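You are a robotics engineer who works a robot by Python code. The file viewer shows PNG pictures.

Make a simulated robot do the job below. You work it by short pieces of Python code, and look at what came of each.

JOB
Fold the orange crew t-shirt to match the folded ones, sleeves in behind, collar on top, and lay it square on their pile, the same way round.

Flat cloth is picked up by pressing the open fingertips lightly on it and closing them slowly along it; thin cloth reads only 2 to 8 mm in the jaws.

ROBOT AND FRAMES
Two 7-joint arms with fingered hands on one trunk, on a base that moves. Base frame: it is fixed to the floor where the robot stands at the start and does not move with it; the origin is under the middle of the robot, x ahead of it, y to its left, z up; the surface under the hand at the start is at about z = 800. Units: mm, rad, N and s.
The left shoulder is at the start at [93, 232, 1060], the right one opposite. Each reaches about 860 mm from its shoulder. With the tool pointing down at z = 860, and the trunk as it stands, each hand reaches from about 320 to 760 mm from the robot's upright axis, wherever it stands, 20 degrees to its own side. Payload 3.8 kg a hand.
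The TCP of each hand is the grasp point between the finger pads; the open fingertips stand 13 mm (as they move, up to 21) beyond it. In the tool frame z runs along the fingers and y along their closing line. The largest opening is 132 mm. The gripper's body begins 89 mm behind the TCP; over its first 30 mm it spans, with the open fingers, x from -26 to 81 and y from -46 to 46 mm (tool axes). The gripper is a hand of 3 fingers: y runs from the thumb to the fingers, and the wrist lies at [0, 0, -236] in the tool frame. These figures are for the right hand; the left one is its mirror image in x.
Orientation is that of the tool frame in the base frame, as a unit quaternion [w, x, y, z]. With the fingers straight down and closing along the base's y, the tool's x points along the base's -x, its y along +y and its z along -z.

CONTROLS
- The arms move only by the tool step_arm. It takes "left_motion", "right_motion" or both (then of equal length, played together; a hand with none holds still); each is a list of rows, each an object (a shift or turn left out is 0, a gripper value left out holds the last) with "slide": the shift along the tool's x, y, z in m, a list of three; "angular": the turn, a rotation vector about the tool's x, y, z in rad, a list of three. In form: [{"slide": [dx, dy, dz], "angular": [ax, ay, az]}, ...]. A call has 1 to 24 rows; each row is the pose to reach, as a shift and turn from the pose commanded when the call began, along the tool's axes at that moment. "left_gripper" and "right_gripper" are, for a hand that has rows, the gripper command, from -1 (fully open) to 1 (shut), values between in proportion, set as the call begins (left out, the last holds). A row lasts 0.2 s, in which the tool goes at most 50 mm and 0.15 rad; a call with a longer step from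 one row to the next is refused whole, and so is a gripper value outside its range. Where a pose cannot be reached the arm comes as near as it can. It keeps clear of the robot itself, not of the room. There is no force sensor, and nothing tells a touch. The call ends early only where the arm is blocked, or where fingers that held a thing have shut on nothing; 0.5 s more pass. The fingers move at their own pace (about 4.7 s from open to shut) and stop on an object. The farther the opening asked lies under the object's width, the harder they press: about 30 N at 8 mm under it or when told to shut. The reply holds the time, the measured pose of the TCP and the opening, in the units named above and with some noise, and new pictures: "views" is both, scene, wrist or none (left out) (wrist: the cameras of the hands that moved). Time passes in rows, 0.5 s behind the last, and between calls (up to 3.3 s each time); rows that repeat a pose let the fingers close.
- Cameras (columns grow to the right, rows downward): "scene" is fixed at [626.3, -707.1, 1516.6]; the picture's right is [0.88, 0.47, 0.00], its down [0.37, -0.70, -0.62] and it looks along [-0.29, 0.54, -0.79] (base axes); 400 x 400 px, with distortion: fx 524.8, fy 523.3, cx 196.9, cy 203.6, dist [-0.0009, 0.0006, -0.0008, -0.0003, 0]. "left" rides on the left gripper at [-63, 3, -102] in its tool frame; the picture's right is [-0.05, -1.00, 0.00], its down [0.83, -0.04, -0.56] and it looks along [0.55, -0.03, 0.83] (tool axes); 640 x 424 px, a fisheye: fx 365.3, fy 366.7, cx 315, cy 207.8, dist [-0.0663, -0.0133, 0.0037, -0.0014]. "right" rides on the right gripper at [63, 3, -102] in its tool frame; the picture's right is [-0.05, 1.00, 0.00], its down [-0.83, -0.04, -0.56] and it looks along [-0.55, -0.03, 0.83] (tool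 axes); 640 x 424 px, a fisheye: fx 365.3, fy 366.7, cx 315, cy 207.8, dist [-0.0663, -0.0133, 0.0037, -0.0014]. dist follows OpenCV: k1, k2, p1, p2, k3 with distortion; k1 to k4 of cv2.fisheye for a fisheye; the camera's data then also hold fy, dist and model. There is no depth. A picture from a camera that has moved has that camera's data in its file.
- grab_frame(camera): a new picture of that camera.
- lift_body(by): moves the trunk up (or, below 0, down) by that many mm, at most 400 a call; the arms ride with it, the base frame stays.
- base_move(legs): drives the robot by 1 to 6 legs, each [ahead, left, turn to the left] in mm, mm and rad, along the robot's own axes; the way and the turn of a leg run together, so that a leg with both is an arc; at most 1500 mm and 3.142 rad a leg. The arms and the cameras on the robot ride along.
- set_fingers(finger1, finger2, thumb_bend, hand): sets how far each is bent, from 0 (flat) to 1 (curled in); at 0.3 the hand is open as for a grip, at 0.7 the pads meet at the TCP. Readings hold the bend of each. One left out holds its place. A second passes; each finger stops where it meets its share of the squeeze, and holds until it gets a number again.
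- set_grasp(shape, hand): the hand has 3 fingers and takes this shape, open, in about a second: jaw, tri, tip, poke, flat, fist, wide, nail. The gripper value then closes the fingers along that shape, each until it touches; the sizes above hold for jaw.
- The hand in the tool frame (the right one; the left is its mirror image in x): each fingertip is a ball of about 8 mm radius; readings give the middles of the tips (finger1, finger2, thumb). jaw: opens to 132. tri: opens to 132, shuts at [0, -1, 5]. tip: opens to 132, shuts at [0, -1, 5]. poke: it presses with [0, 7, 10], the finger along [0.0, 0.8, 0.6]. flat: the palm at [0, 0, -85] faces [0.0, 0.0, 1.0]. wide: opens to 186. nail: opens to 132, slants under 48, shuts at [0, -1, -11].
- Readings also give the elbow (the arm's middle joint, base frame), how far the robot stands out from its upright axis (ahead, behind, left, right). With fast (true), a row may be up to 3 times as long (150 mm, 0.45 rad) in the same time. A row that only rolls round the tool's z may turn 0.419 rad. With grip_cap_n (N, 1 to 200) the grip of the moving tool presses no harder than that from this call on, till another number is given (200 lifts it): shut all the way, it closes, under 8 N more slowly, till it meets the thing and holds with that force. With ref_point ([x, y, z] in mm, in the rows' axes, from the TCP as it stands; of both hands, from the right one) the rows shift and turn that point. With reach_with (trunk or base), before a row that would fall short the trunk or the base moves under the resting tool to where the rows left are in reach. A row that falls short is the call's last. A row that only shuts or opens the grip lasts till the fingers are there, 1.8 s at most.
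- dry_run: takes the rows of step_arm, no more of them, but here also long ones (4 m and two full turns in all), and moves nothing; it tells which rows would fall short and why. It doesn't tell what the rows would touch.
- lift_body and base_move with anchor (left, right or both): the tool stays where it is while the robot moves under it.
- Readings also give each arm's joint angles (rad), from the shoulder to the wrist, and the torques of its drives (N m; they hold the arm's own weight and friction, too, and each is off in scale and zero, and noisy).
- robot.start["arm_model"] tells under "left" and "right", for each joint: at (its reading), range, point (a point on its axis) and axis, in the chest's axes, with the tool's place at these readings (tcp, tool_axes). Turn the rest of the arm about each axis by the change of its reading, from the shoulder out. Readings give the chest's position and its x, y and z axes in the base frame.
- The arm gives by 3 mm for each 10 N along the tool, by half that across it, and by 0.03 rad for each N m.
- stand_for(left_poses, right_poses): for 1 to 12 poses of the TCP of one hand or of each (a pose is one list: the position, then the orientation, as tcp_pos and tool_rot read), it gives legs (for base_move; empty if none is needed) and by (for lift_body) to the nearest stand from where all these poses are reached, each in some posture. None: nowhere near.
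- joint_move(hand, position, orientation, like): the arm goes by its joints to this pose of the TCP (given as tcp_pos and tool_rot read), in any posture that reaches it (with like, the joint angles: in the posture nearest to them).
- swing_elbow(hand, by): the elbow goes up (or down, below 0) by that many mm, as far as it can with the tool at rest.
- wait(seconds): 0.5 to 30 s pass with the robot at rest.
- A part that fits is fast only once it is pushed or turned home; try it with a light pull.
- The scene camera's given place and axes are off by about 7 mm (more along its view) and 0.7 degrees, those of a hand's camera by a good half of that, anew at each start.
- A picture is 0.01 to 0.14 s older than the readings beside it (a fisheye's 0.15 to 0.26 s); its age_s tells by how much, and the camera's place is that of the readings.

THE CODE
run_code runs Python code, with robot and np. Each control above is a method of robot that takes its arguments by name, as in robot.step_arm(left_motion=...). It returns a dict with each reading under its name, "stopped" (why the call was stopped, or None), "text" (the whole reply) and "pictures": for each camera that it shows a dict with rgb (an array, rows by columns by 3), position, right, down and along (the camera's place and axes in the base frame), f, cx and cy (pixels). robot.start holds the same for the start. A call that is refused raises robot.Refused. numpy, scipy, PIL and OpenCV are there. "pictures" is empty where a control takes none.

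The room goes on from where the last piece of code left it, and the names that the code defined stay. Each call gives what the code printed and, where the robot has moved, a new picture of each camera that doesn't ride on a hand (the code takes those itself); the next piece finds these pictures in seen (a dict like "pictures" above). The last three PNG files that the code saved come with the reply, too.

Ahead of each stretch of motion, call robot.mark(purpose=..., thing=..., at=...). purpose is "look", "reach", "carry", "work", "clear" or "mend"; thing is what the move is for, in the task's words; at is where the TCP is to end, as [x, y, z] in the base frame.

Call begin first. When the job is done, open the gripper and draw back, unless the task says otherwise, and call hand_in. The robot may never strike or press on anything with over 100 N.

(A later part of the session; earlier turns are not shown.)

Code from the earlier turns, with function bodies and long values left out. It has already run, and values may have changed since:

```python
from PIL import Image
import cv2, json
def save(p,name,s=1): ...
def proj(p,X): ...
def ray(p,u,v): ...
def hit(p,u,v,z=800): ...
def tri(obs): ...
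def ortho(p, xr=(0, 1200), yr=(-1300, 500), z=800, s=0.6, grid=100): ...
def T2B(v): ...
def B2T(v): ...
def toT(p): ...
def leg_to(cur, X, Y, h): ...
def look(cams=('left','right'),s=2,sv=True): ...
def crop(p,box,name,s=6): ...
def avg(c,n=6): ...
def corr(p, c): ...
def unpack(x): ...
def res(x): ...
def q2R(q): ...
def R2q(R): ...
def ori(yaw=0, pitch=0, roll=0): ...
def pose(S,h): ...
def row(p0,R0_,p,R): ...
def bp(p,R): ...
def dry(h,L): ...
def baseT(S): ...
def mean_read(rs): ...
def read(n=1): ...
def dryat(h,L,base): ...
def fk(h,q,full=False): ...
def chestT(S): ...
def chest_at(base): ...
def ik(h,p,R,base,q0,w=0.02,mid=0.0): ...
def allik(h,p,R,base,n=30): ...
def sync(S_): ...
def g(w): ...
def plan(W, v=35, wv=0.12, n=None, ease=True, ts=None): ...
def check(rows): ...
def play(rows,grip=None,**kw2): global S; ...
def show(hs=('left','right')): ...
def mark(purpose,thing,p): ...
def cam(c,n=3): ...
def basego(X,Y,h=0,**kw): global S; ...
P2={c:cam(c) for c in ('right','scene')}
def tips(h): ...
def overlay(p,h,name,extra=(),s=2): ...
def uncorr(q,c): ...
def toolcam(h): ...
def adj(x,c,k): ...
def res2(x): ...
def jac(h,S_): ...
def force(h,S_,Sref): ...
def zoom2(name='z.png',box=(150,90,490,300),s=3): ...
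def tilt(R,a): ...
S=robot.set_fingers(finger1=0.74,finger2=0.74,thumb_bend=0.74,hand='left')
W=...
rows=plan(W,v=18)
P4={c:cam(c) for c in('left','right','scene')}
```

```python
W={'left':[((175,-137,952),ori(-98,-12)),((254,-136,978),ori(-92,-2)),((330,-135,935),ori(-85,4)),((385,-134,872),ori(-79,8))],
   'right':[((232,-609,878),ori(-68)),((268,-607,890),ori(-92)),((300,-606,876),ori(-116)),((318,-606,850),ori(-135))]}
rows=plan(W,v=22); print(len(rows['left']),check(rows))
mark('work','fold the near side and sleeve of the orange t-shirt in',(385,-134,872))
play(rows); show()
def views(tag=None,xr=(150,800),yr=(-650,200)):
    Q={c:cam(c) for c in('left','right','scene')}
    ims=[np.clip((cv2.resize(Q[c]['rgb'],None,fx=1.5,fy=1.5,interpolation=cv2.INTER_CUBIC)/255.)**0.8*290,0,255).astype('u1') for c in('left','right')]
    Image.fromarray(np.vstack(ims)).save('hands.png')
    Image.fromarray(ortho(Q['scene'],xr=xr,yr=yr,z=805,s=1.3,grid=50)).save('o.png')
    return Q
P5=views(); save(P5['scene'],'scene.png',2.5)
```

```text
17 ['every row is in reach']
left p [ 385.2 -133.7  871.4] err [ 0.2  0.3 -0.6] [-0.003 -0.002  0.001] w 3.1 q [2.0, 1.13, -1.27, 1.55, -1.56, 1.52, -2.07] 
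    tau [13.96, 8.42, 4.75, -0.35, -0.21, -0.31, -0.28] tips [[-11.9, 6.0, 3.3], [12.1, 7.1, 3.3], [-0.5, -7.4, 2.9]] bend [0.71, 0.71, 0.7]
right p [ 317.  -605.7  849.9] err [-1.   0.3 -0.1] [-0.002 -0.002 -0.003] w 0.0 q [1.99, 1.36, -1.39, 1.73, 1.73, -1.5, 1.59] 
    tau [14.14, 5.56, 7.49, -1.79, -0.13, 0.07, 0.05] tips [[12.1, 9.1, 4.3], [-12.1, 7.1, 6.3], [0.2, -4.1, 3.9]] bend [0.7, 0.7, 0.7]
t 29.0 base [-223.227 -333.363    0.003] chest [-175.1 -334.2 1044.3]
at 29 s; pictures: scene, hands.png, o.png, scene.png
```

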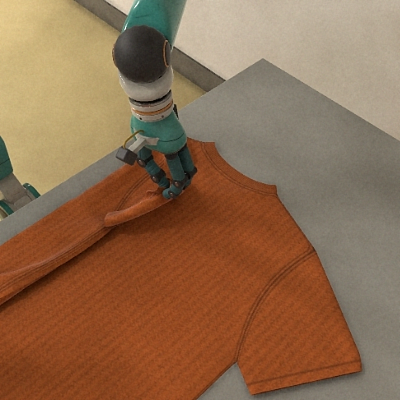

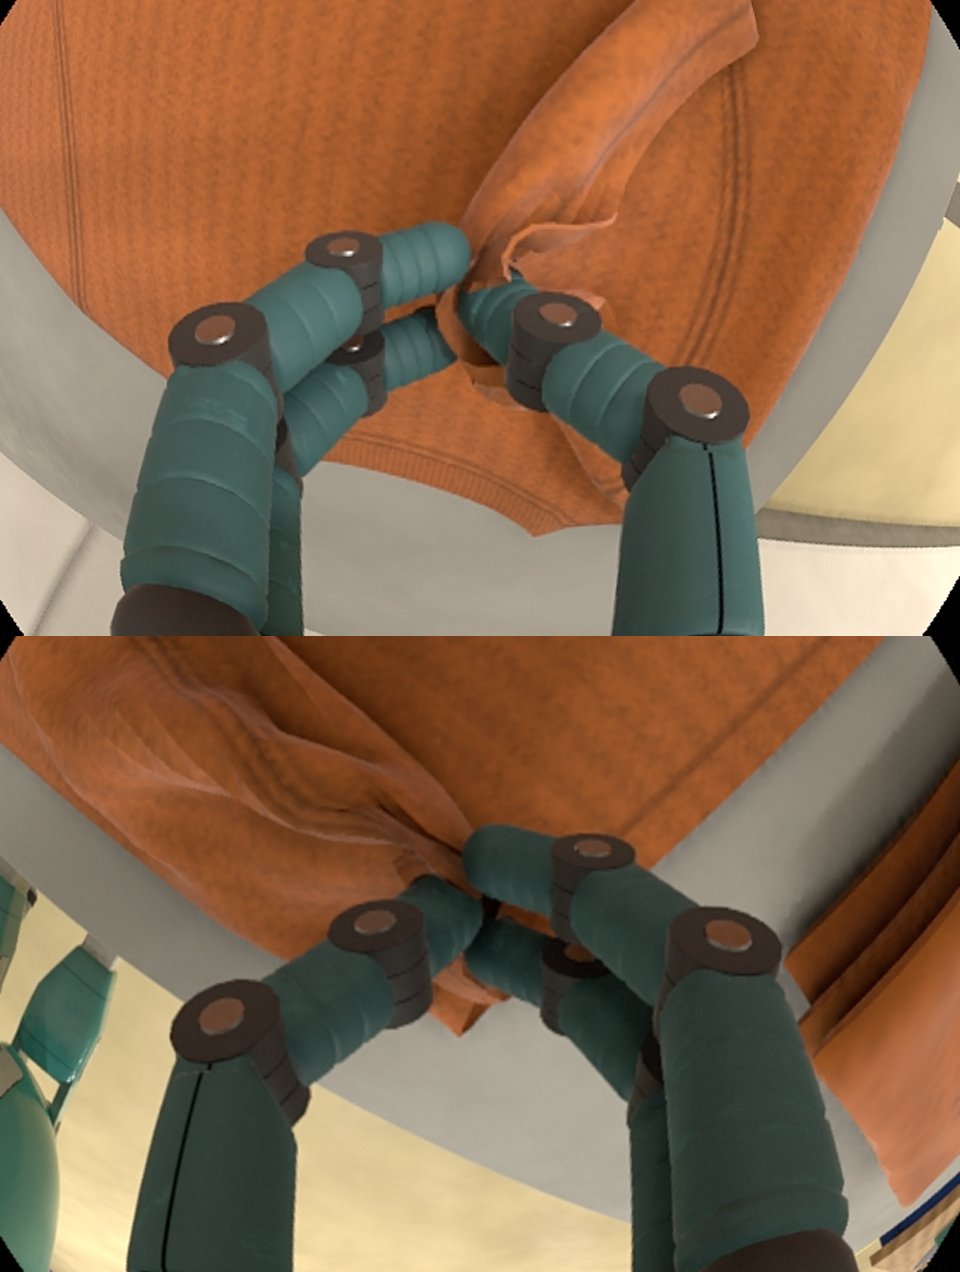

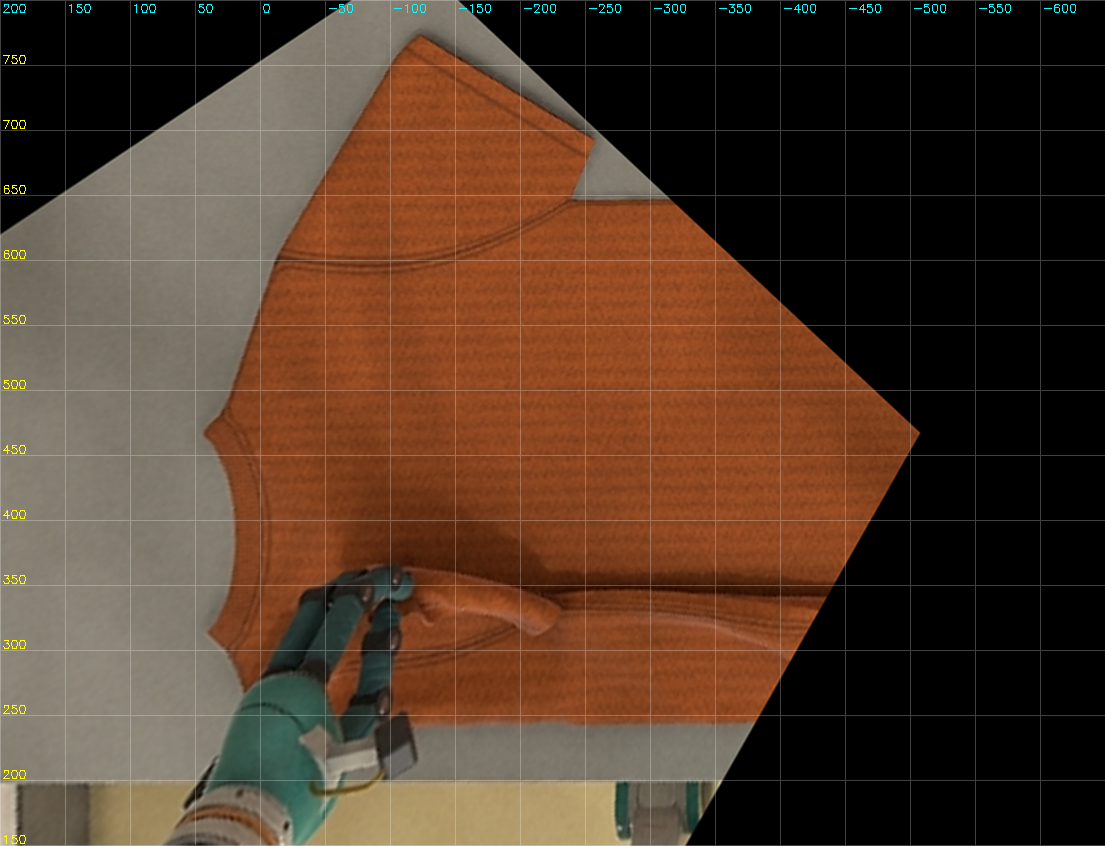

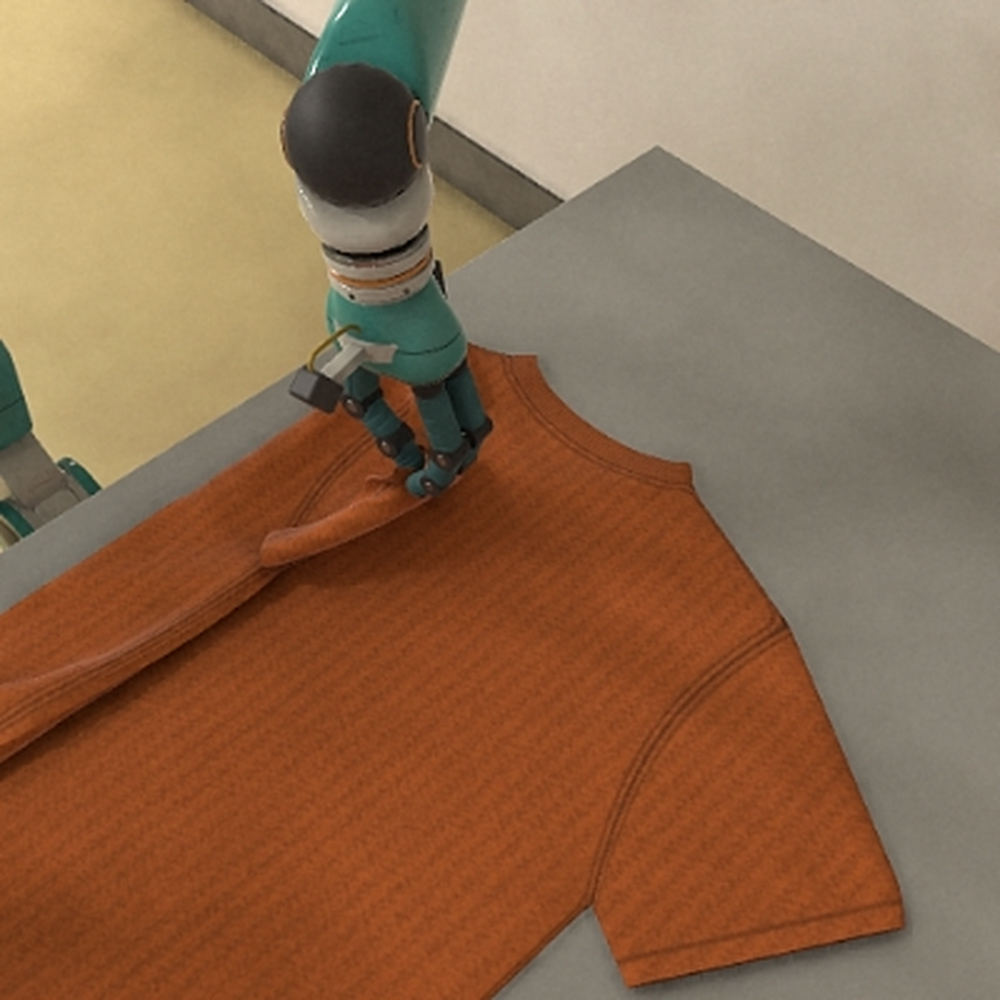

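```python
Image.fromarray(np.hstack([ortho(P5['left'],xr=(180,560),yr=(-300,100),z=812,s=1.6,grid=50),ortho(P5['right'],xr=(180,560),yr=(-750,-400),z=812,s=1.6,grid=50)])).save('o.png')
for u,v in [(0,745),(100,820),(200,905),(290,962)]: print(hit(P5['right'],u/1.5,(v-636)/1.5,815).round())
for u,v in [(932,20),(900,170),(830,330),(750,440)]: print(hit(P5['left'],u/1.5,v/1.5,810).round())
print(hit(P5['left'],535/1.5,536/1.5,800))
```

```text
[ 249. -443.  815.]
[ 254. -507.  815.]
[ 251. -553.  815.]
[ 253. -589.  815.]
[ 249. -274.  810.]
[ 244. -206.  810.]
[ 241. -133.  810.]
[245. -69. 810.]
[311.75964009  43.72060082 800.        ]
at 29 s; pictures: o.png
```

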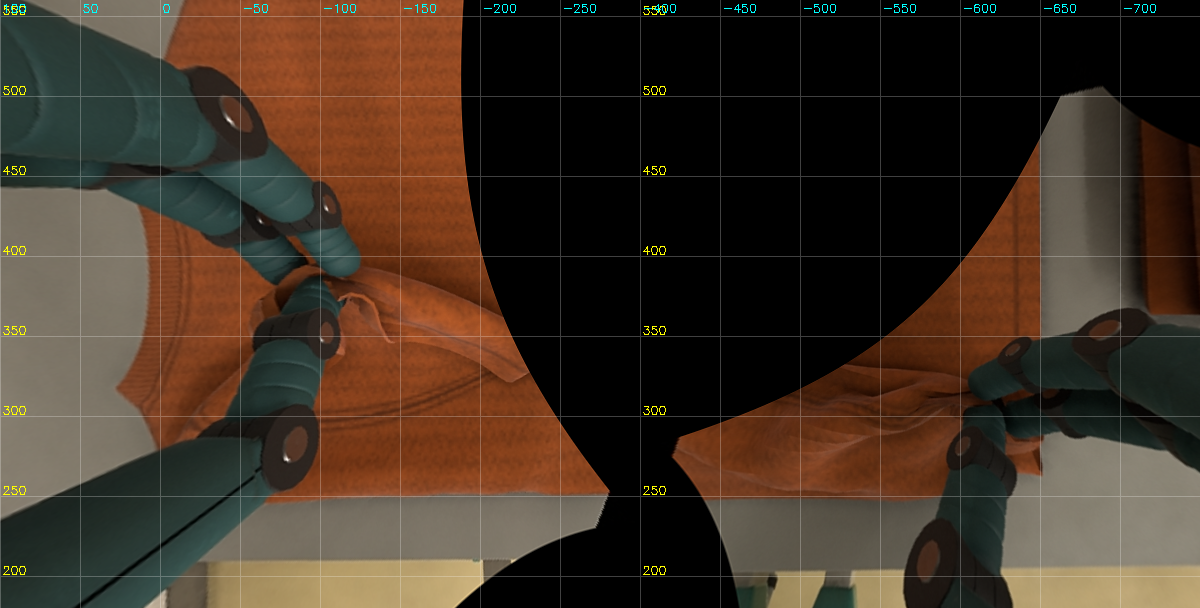

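```python
W={'left':[((403,-134,852),ori(-79,8)),((415,-134,828),ori(-79,8))],
   'right':[((332,-607,842),ori(-132,3)),((340,-608,831),ori(-128,6))]}
rows=plan(W,v=14); print(len(rows['left']),check(rows))
mark('work','lay the near side of the orange t-shirt down',(415,-134,828))
play(rows); show()
P6=views()
Image.fromarray(np.hstack([ortho(P6['left'],xr=(180,560),yr=(-300,100),z=812,s=1.6,grid=50),ortho(P6['right'],xr=(180,560),yr=(-750,-400),z=812,s=1.6,grid=50)])).save('o2.png')
```

```text
6 ['every row is in reach']
left p [ 415.2 -133.9  827.6] err [ 0.2  0.1 -0.4] [-0.003 -0.002  0.001] w 3.1 q [1.95, 1.05, -1.32, 1.41, -1.6, 1.44, -2.14] 
    tau [15.39, 8.04, 4.49, 0.0, -0.26, -0.32, -0.28] tips [[-11.9, 6.0, 3.3], [12.1, 7.1, 3.3], [-0.5, -7.4, 2.9]] bend [0.71, 0.71, 0.7]
right p [ 339.1 -608.   830.8] err [-0.9  0.  -0.2] [ 0.004 -0.004 -0.002] w 0.0 q [1.94, 1.36, -1.39, 1.74, 1.63, -1.39, 1.48] 
    tau [14.08, 6.0, 7.49, -1.85, -0.22, 0.16, 0.12] tips [[12.1, 9.1, 4.3], [-12.1, 7.1, 6.3], [0.2, -4.1, 3.9]] bend [0.7, 0.7, 0.7]
t 30.7 base [-223.227 -333.363    0.003] chest [-175.2 -333.9 1044.9]
at 31 s; pictures: scene, hands.png, o.png, o2.png
```

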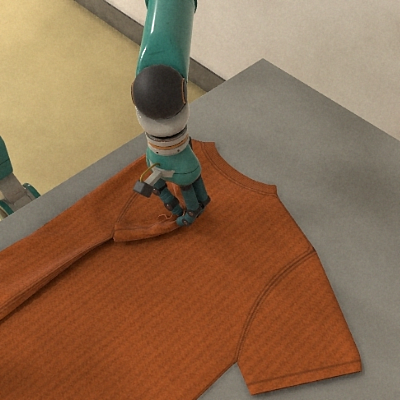

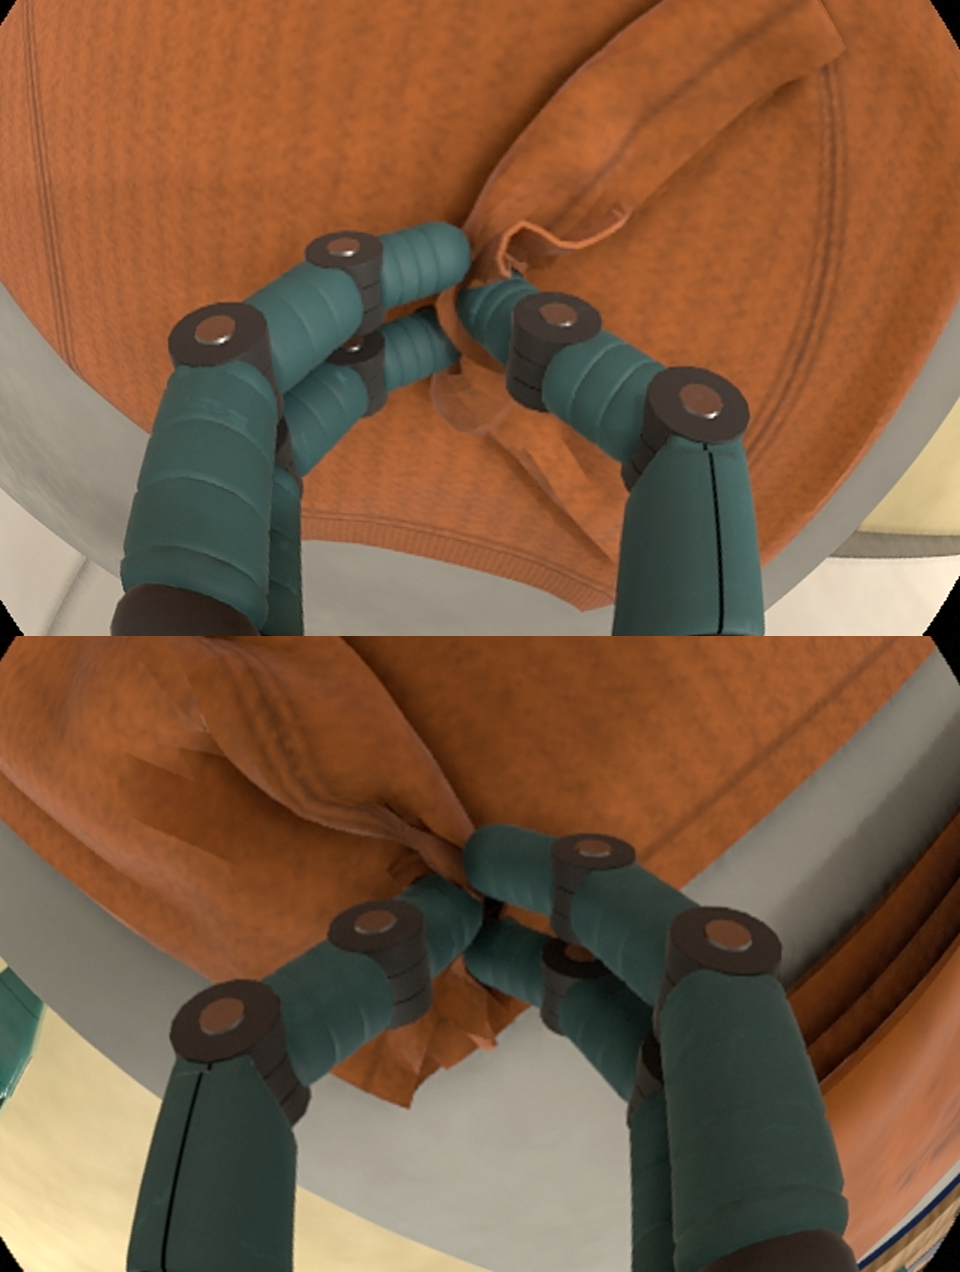

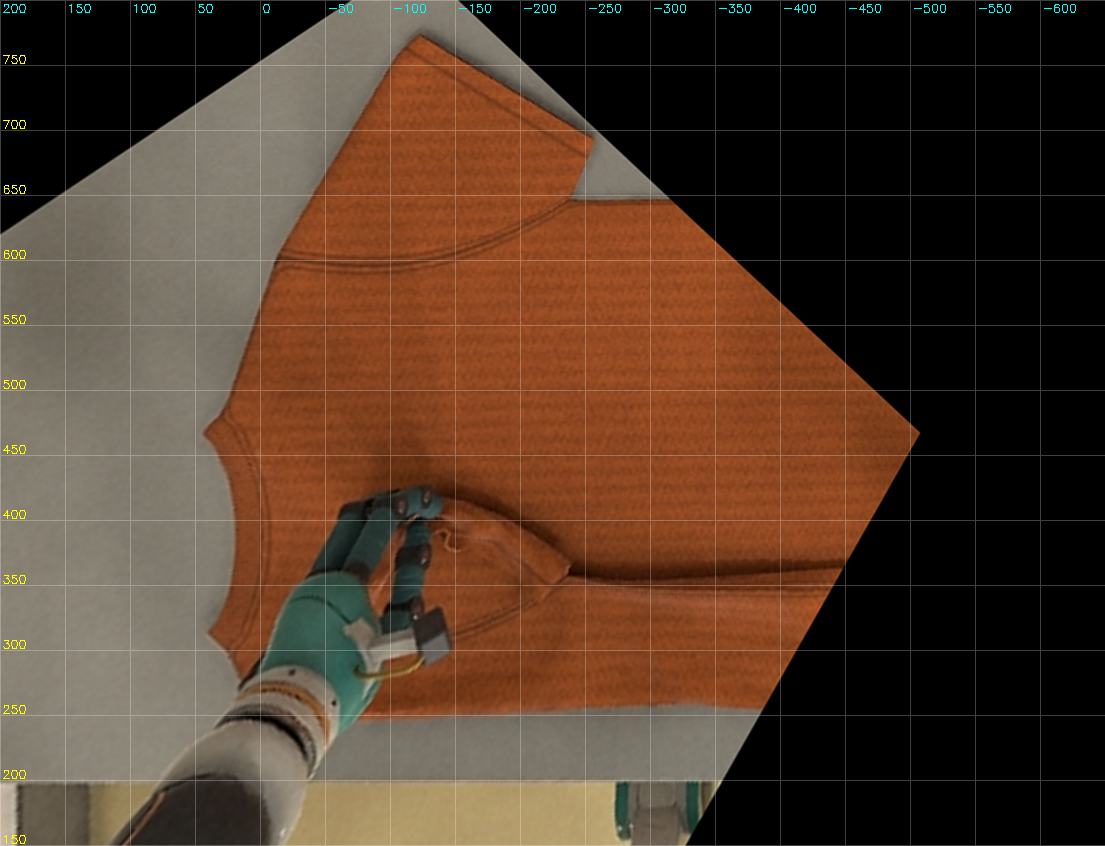

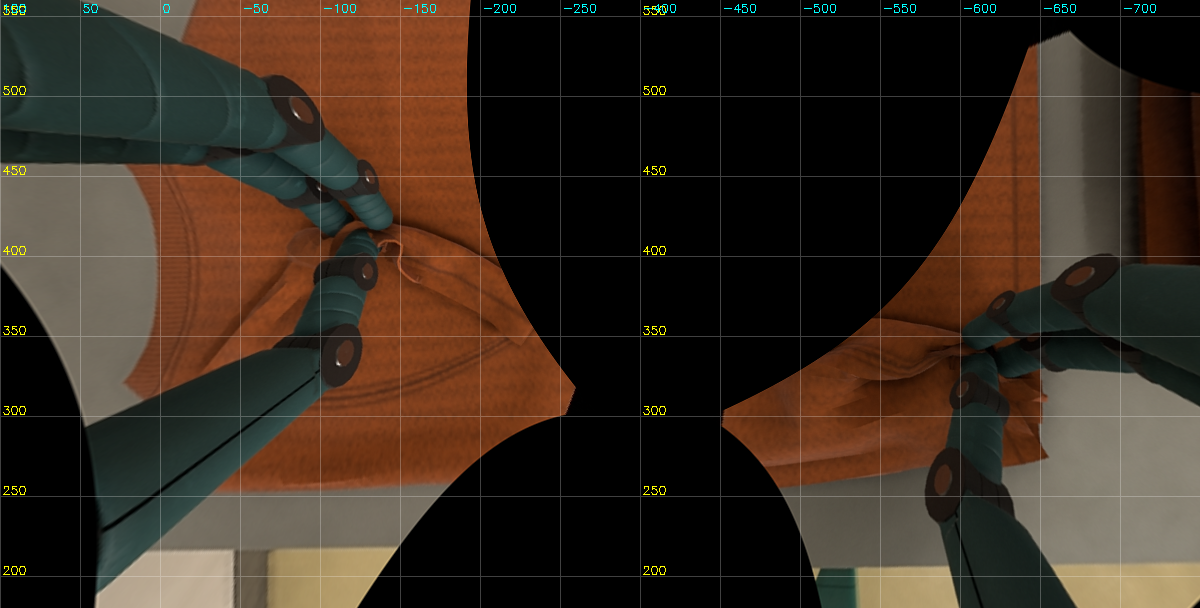

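```python
W={'left':[((435,-134,827),ori(-82,8))],'right':[((355,-619,829),ori(-125,6))]}
rows=plan(W,n=9,ease=False)
mark('clear','let go of the near side of the orange t-shirt',(435,-134,827))
play(rows,{'left':g(44),'right':g(44)}); show()
P7=views()
```

```text
left p [ 434.9 -133.8  827.2] err [-0.1  0.2  0.2] [-0.    -0.001 -0.004] w 45.3 q [1.96, 0.99, -1.32, 1.29, -1.6, 1.44, -2.26] 
    tau [15.95, 8.21, 4.03, 0.31, -0.31, -0.24, -0.19] tips [[-12.6, 30.0, 4.9], [11.6, 29.7, 5.3], [0.1, -31.4, 4.3]] bend [0.57, 0.57, 0.56]
right p [ 354.  -618.4  828.6] err [-1.   0.6 -0.4] [ 0.005  0.002 -0.004] w 44.3 q [1.93, 1.35, -1.39, 1.66, 1.63, -1.39, 1.37] 
    tau [15.2, 5.79, 7.68, -1.38, -0.22, 0.13, 0.16] tips [[12.1, 30.2, 5.6], [-12.2, 30.2, 5.1], [-0.6, -30.8, 3.5]] bend [0.56, 0.57, 0.57]
t 33.1 base [-223.1   -333.424    0.003] chest [-175.2 -334.  1044.9]
at 33 s; pictures: scene, hands.png, o.png
```

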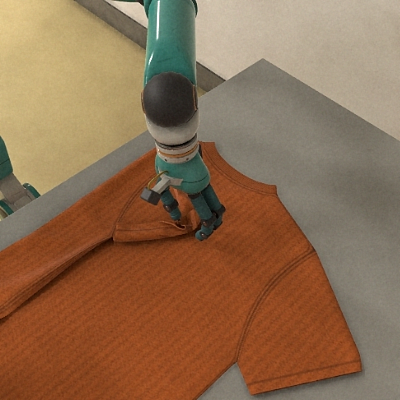

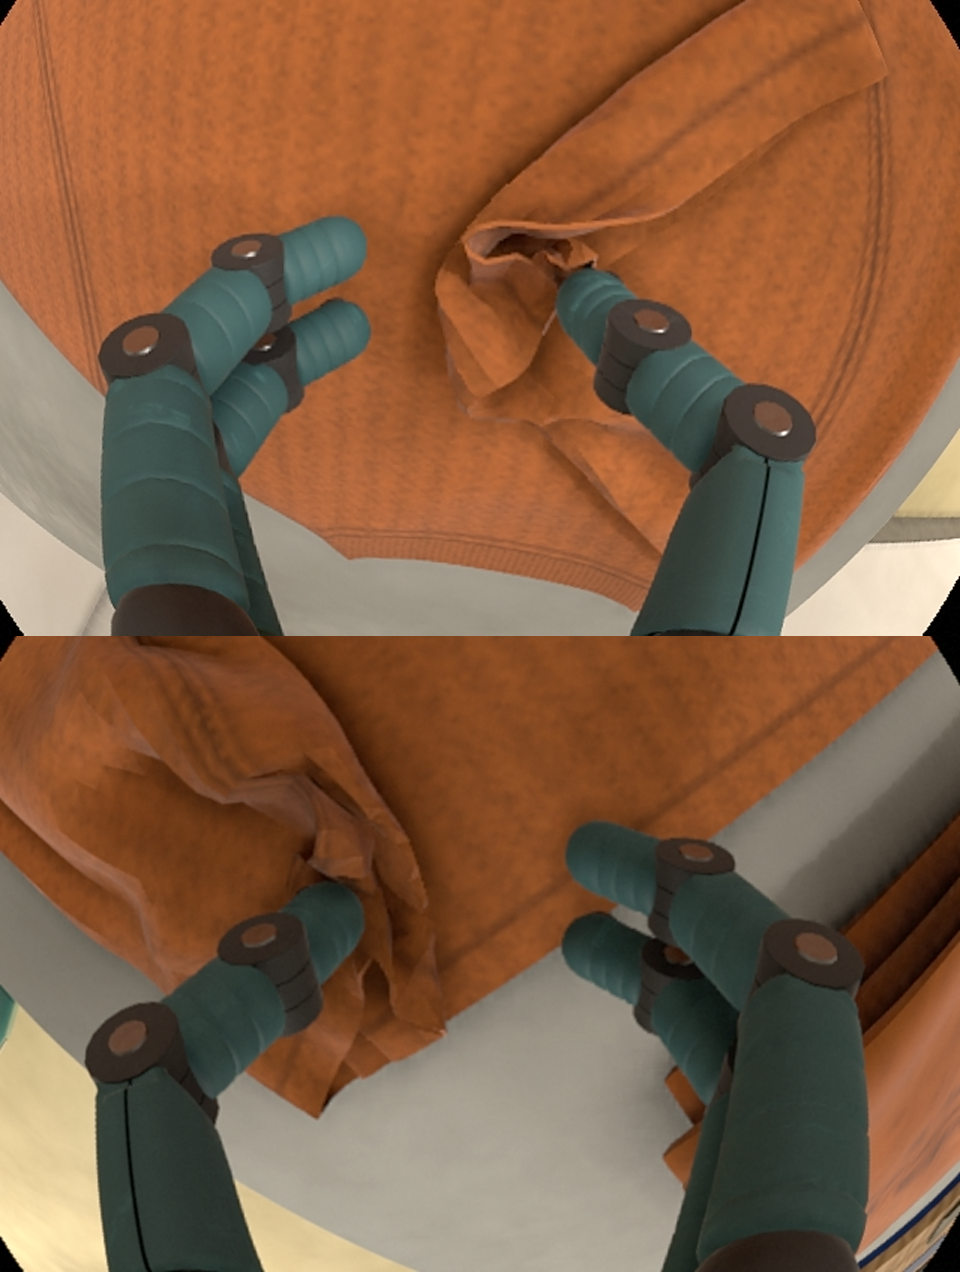

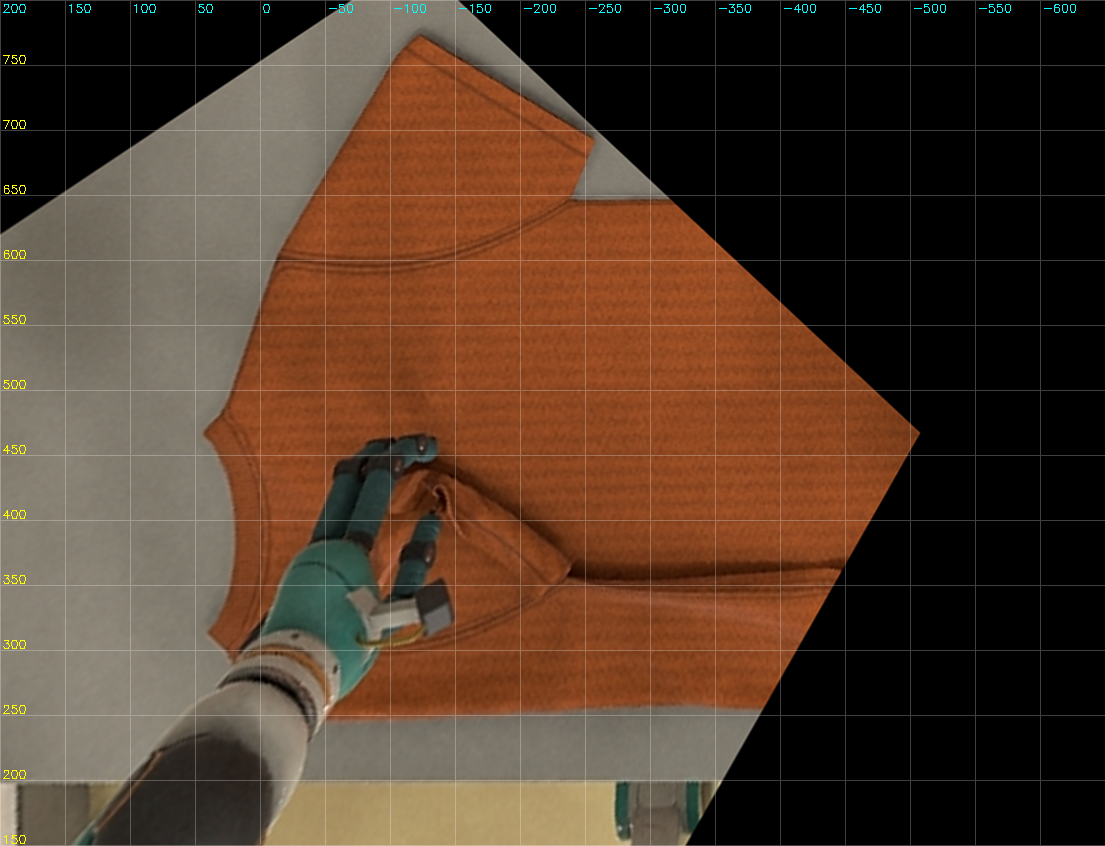

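```python
W={'left':[((447,-134,824),ori(-85,10)),((490,-134,826),ori(-88,14)),((520,-134,832),ori(-90,17))],
   'right':[((364,-623,826),ori(-120,7)),((395,-637,827),ori(-112,9)),((420,-645,833),ori(-106,11))]}
rows=plan(W,v=11); print(len(rows['left']),check(rows))
mark('work','brush the near sleeve and hem corner flat',(520,-134,832))
play(rows); show()
P8=views()
```

```text
10 ['every row is in reach']
left p [ 519.8 -134.3  831.8] err [-0.2 -0.3 -0.2] [ 0.007 -0.001 -0.002] w 45.0 q [1.99, 0.83, -1.32, 0.93, -1.68, 1.31, -2.58] 
    tau [16.88, 8.68, 2.93, 0.87, -0.35, -0.46, -0.29] tips [[-12.6, 30.0, 4.9], [11.6, 29.7, 5.3], [0.1, -31.4, 4.3]] bend [0.57, 0.57, 0.56]
right p [ 419.6 -644.6  833. ] err [-0.4  0.4  0. ] [ 0.002 -0.001  0.   ] w 44.3 q [1.94, 1.27, -1.39, 1.42, 1.6, -1.33, 0.88] 
    tau [15.42, 5.61, 7.57, -1.72, -0.19, 0.38, 0.1] tips [[12.1, 30.2, 5.6], [-12.2, 30.2, 5.1], [-0.6, -30.8, 3.5]] bend [0.56, 0.57, 0.57]
t 35.3 base [-223.1   -333.424    0.003] chest [-175.  -334.1 1044.8]
at 35 s; pictures: scene, hands.png, o.png
```

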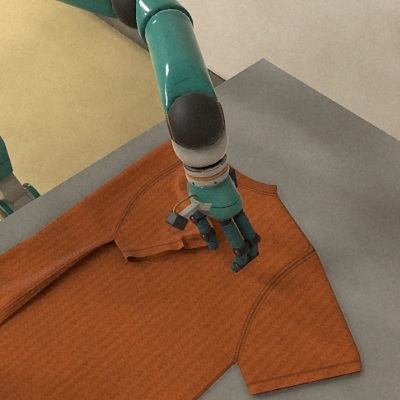

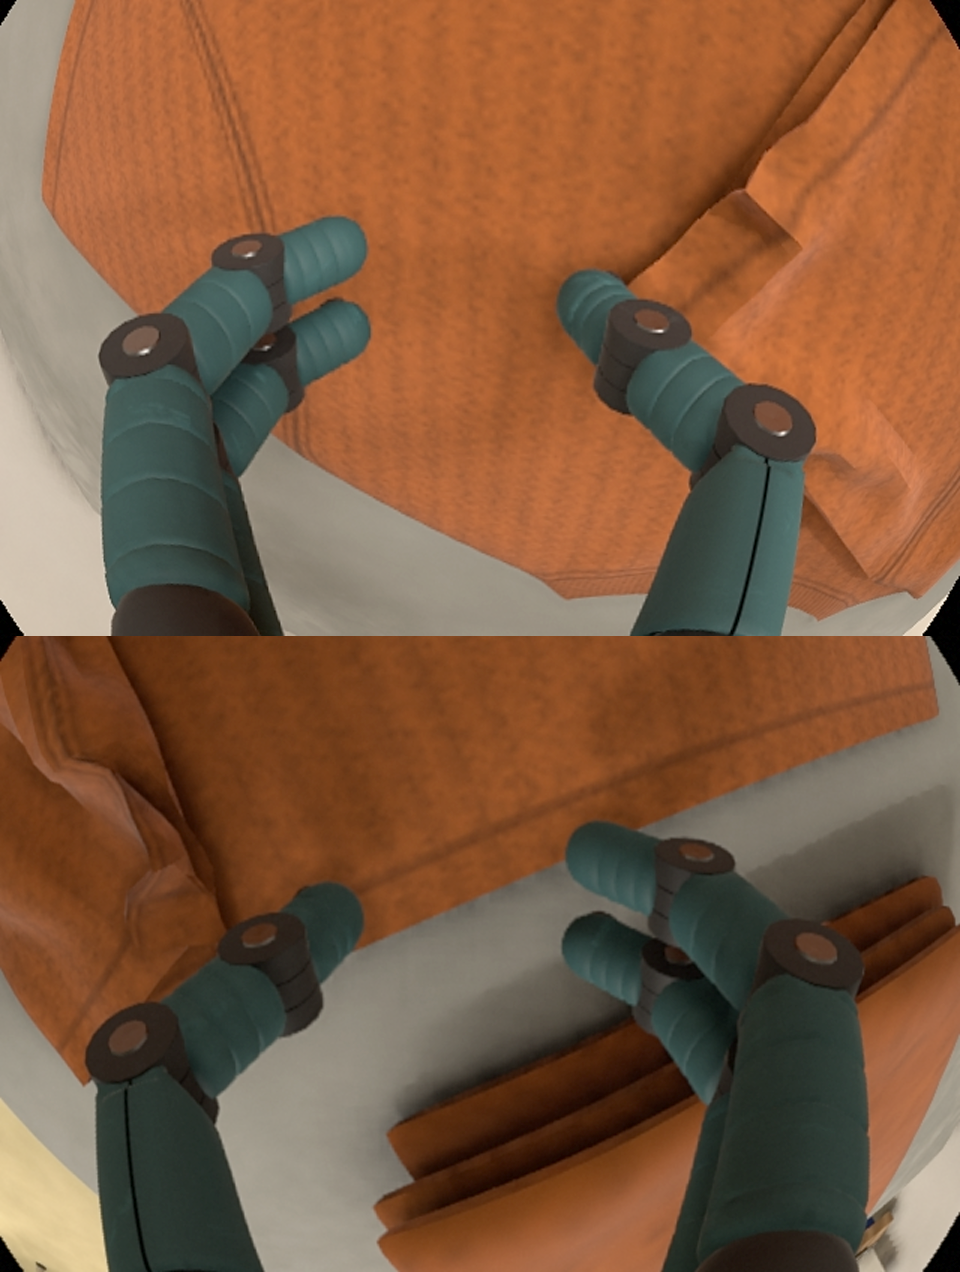

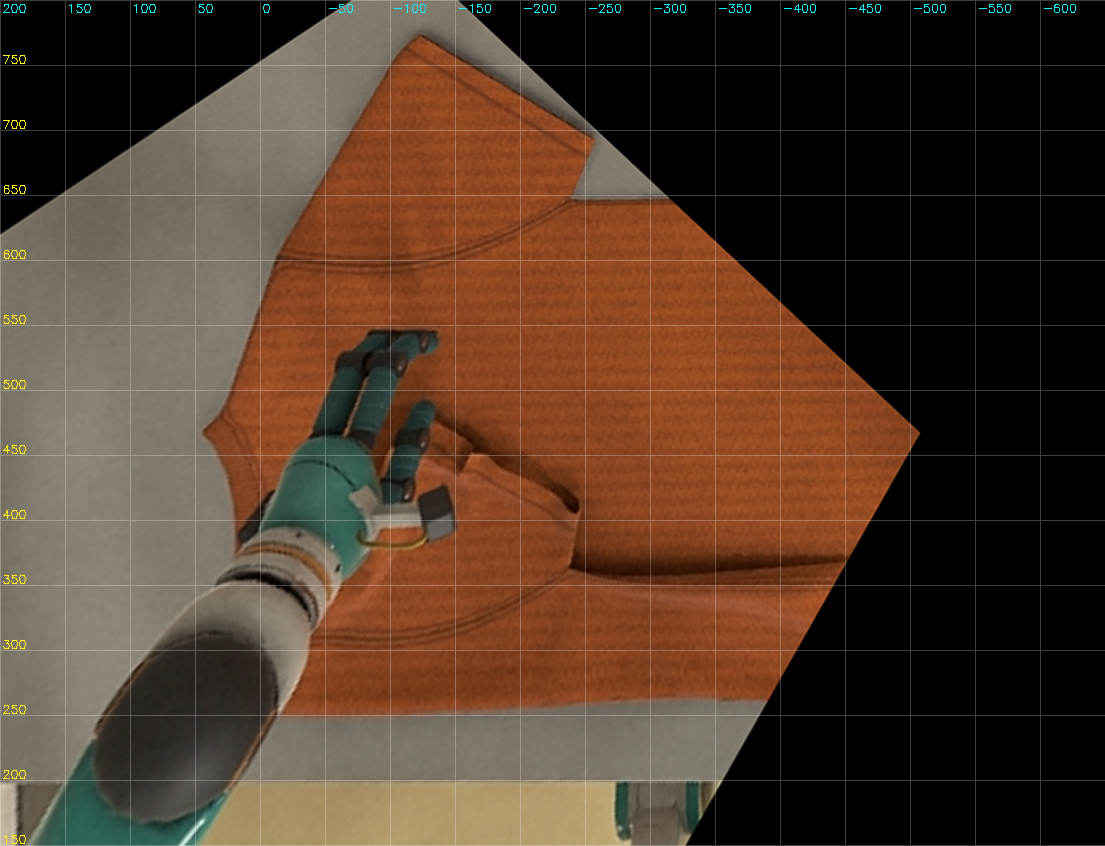

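```python
sc=P8['scene']
for n,(u,v) in dict(fst=(362,372),fsl=(250,394),fap=(237,363),cft=(276,185)).items(): print(n,hit(sc,u-.5,v-.5,803).round(1))
print('fst by left cam',hit(P8['left'],43/1.5,200/1.5,800).round(1),' fh by right cam',hit(P8['right'],938/1.5,(714-636)/1.5,803).round(1), 'near crease at hem',hit(P8['right'],83/1.5,(1085-636)/1.5,808).round(1))
print('table corner',hit(P2['right'],25,345,800).round())
LL=[((500,-128,900),ori(-82,5)),((728,-131,900),ori(-79)),((728,-131,811),ori(-79)),((650,-131,900),ori(-82)),((531,-131,980),ori(-90)),((440,-131,915),ori(-96,-12)),((368,-131,830),ori(-101,-22)),((340,-131,830),ori(-98,-25)),((270,-131,835),ori(-92,-32))]
LR=[((618,-620,900),ori(-135)),((618,-620,816),ori(-135)),((580,-612,865),ori(-115)),((540,-608,888),ori(-90)),((490,-608,860),ori(-60)),((462,-608,831),ori(-50,-6)),((385,-645,833),ori(-70,-11))]
for base in [(35,-340,0),(35,-385,0),(35,-440,0),(35,-260,0),(20,-360,0)]:
    print(base); print('  L',dryat('left',LL,base)); print('  R',dryat('right',LR,base))
```

```text
fst [ 774.5 -122.2  803. ]
fsl [ 690.  -256.6  803. ]
fap [ 647.9 -238.6  803. ]
cft [465.5  46.4 803. ]
fst by left cam [ 771.1 -123.1  800. ]  fh by right cam [ 656.8 -650.8  803. ] near crease at hem [ 268.2 -659.   808. ]
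table corner [  204. -1365.   800.]
(35, -340, 0)
  L every row is in reach
  R every row is in reach
(35, -385, 0)
  L every row is in reach
  R every row is in reach
(35, -440, 0)
  L every row is in reach
  R every row is in reach
(35, -260, 0)
  L every row is in reach
  R every row is in reach
(20, -360, 0)
  L every row is in reach
  R every row is in reach
at 35 s; pictures: scene
```

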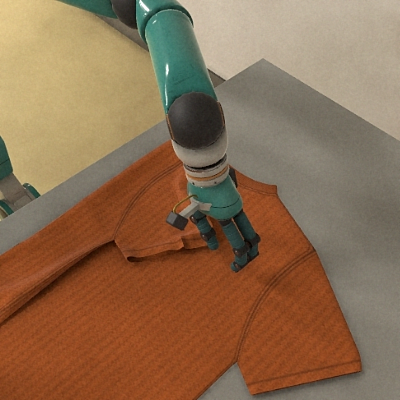

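```python
uL=np.array([np.cos(np.radians(11)),np.sin(np.radians(11)),0]); uR=np.array([1,-1,0])/2**.5   # outward
gL=np.array([772.5,-122.5,0])-uL*(20+27); gR=np.array([654,-651,0])-uR*(21+27)
d=np.array([28,-345,0])-[*baseT(S)[:2],0]
mark('reach','far sleeve and hem corner of the orange t-shirt',gL+[0,0,868])
W={'left':[((510,-128,855),ori(-86,10)),(gL-d+[0,0,868],ori(-79))],'right':[((410,-635,855),ori(-116,6)),(gR-d+[0,0,872],ori(-135))]}
play(plan(W,v=22),{'left':g(38),'right':g(38)})
basego(28,-345); show()
P9={c:cam(c) for c in('left','right','scene')}
for h in('left','right'): overlay(P9[h],h,h+'.png')
```

```text
stopped None
left p [ 726.5 -127.5  868. ] err [0. 0. 0.] [0. 0. 0.] w 36.6 q [2.08, 0.74, -1.31, 0.66, -1.53, 1.65, -2.57] 
    tau [16.55, 8.15, 1.96, 0.04, -0.1, 0.0, -0.23] tips [[-11.8, 26.9, 4.7], [12.3, 27.2, 5.1], [0.1, -26.9, 4.4]] bend [0.59, 0.59, 0.59]
right p [ 621.6 -613.4  871.2] err [0. 0. 0.] [0. 0. 0.] w 37.5 q [2.05, 1.24, -1.41, 1.46, 1.75, -1.56, 1.47] 
    tau [15.8, 5.12, 7.13, -2.03, -0.07, 0.05, 0.07] tips [[12.4, 26.8, 4.5], [-11.8, 26.8, 5.2], [0.8, -27.9, 3.8]] bend [0.58, 0.58, 0.59]
t 39.3 base [  31.59  -346.018    0.006] chest [  76.8 -344.9 1044.1]
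at 39 s; pictures: scene, left.png, right.png
```

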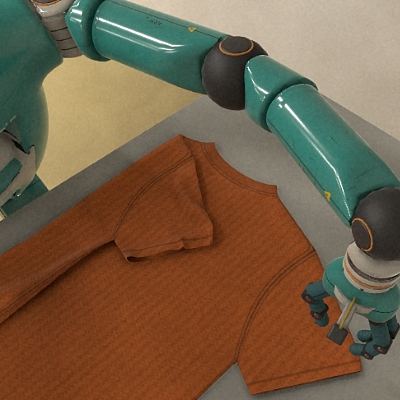

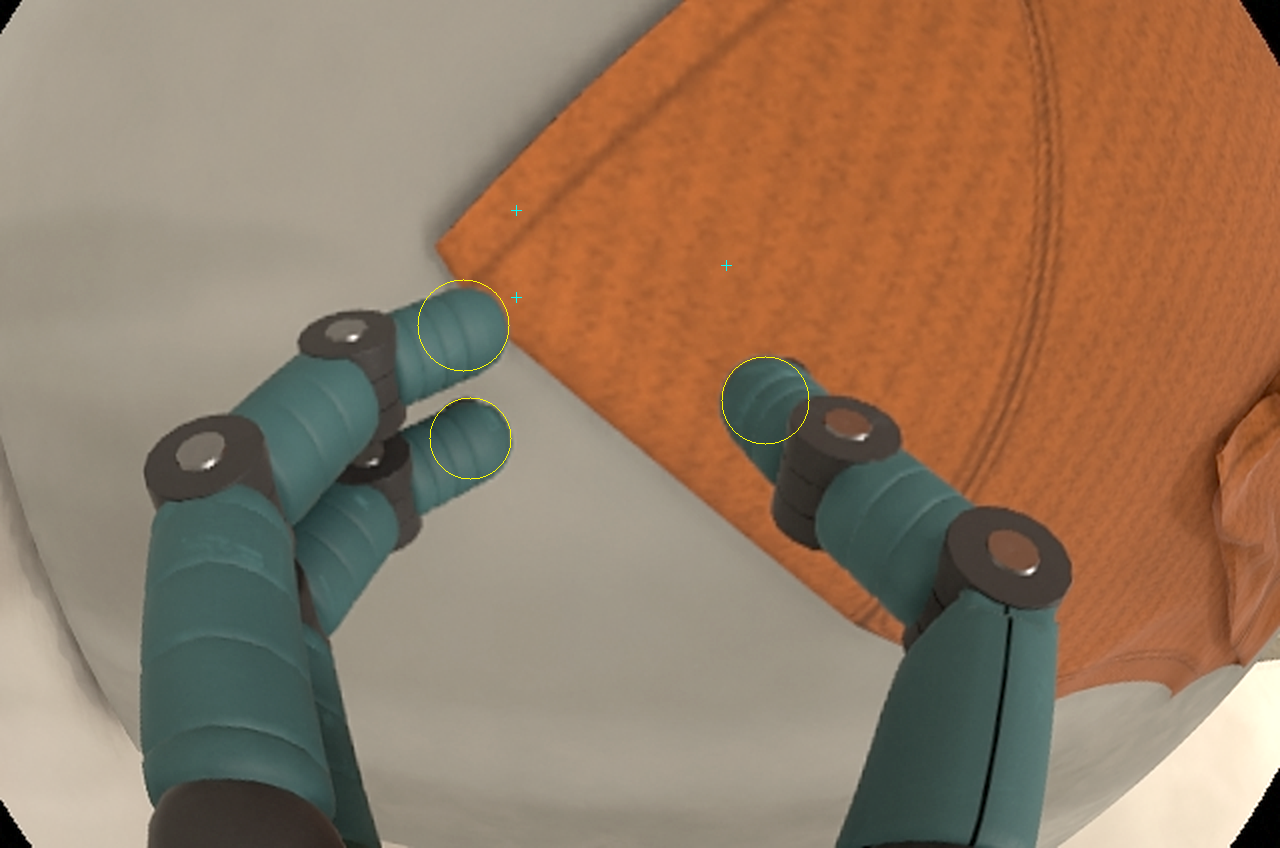

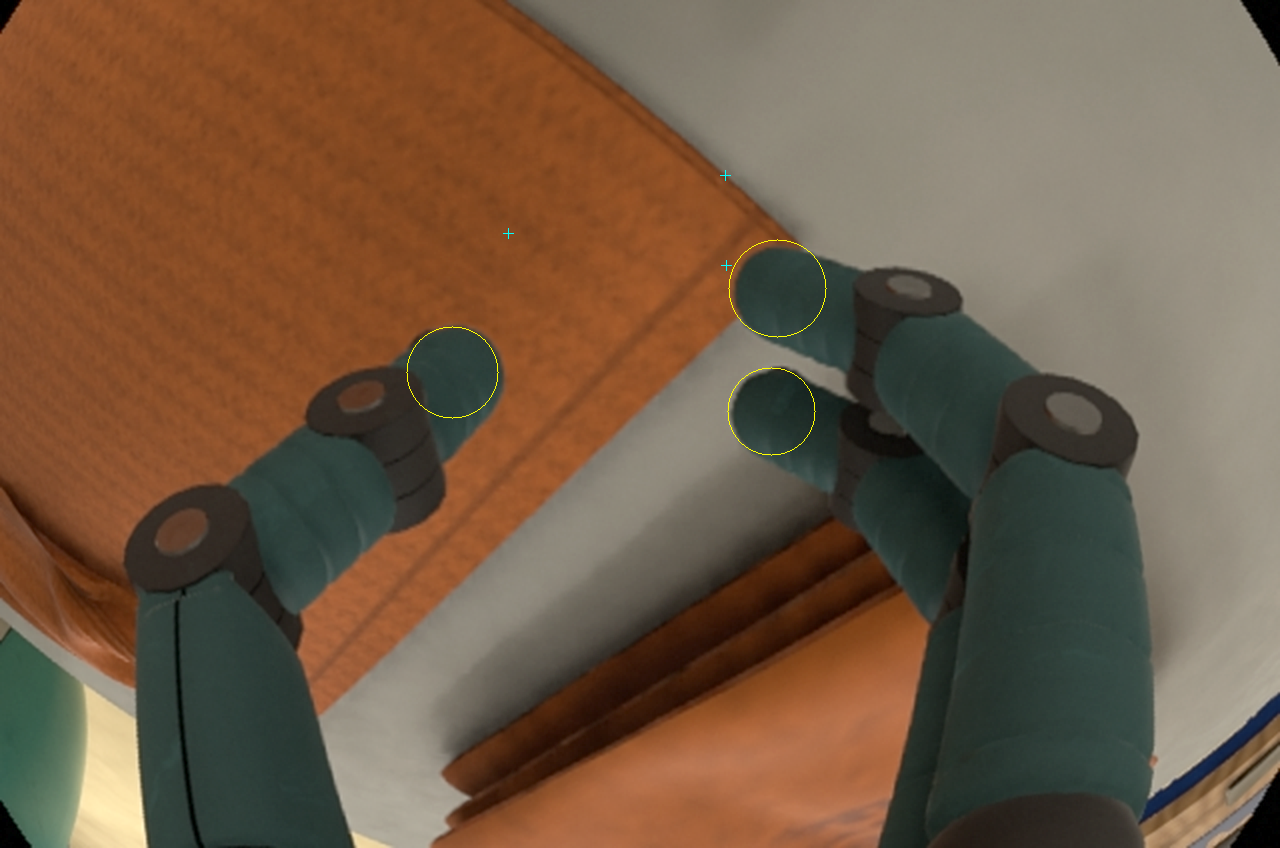

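```python
fst=hit(P9['left'],436/2-.25,246/2-.25,801)
a1,a2=hit(P9['right'],505/2,0,805),hit(P9['right'],795/2,238/2,805); b1,b2=hit(P9['right'],320/2,715/2,805),hit(P9['right'],735/2,322/2,805)
t=np.linalg.solve(np.c_[(a2-a1)[:2],-(b2-b1)[:2]],(b1-a1)[:2]); fh=a1+t[0]*(a2-a1)
print(fst,fh,a1,a2,b1,b2)
gL=np.array([*fst[:2],0])-uL*(20+27); gR=np.array([*fh[:2],0])-uR*(21+27); print(gL,gR)
RL=tilt(ori(-79),-0.012); RR=tilt(ori(-135),-0.012)
play(plan({'left':[(gL+[0,0,819],RL)],'right':[(gR+[0,0,822],RR)]},v=16)); show(); Sref=S
def touch(G,R_,z,step=3,maxn=6,press=2.2):
    z=dict(z); done={}
    for i in range(maxn):
        play({h:[(G[h]+[0,0,z[h]],R_[h])] for h in G})
        for h in G:
            p=pose(S,h)[0]; e=p[2]-z[h]; print(i,h,'cmd',round(z[h],1),'meas',round(p[2],1),'F',force(h,S,Sref).round(1))
            if e>1.3: done[h]=p[2]; z[h]=p[2]-press
            elif h not in done: z[h]-=step
        if len(done)==len(G): break
    return done
zc=touch({'left':gL,'right':gR},{'left':RL,'right':RR},{'left':812,'right':816}); print(zc); show(); zoom2()
```

```text
[ 773.94156162 -120.52361919  801.        ] [ 650.64303361 -651.38754591  805.        ] [ 648.92787051 -555.27672437  805.        ] [ 650.54825654 -646.07662107  805.        ] [ 354.37507866 -655.593254    805.        ] [ 623.67539716 -651.7703683   805.        ]
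[ 727.805084   -129.49164198    0.        ] [ 616.70190812 -617.44642042    0.        ]
left p [ 727.1 -129.   818.9] err [-0.7  0.4 -0.1] [-0.001 -0.    -0.003] w 36.6 q [2.0, 0.74, -1.31, 0.71, -1.55, 1.56, -2.54] 
    tau [17.42, 8.56, 2.54, 0.78, -0.13, -0.1, -0.26] tips [[-11.8, 26.9, 4.7], [12.3, 27.2, 5.1], [0.1, -26.9, 4.4]] bend [0.59, 0.59, 0.59]
right p [ 617.2 -617.5  822.6] err [ 0.5 -0.   0.6] [-0.003  0.001  0.001] w 37.5 q [1.96, 1.24, -1.42, 1.52, 1.69, -1.46, 1.5] 
    tau [16.35, 5.05, 7.71, -2.06, -0.04, 0.02, 0.1] tips [[12.4, 26.8, 4.5], [-11.8, 26.8, 5.2], [0.8, -27.9, 3.8]] bend [0.58, 0.58, 0.59]
t 40.7 base [  32.034 -346.074    0.006] chest [  76.6 -344.9 1044.2]
0 left cmd 812 meas 812.4 F [ 0.  -0.2  0.8]
0 right cmd 816 meas 817.4 F [-0.7 -0.2  2.8]
1 left cmd 809 meas 811.4 F [0.  0.3 2.6]
1 right cmd 815.2 meas 816.9 F [ 0.2 -0.2  3.8]
{'right': np.float64(816.9000000000002), 'left': np.float64(811.4000000000002)}
left p [ 727.6 -129.8  811.4] err [-0.2 -0.3  2.4] [-0.001 -0.    -0.003] w 37.2 q [1.99, 0.74, -1.31, 0.7, -1.55, 1.55, -2.55] 
    tau [16.23, 7.29, 1.86, 0.47, -0.07, -0.09, -0.27] tips [[-11.8, 26.9, 4.7], [12.3, 27.2, 5.1], [0.1, -26.9, 4.4]] bend [0.59, 0.59, 0.59]
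right p [ 617.1 -617.4  816.9] err [0.4 0.1 1.7] [-0.003  0.001  0.001] w 38.1 q [1.95, 1.24, -1.42, 1.52, 1.69, -1.45, 1.5] 
    tau [14.33, 4.74, 6.59, -1.59, 0.02, 0.03, 0.1] tips [[12.4, 26.8, 4.5], [-11.8, 26.8, 5.2], [0.8, -27.9, 3.8]] bend [0.58, 0.58, 0.58]
t 42.0 base [  32.034 -346.074    0.006] chest [  76.4 -345.  1044.2]
at 42 s; pictures: scene, z.png
```

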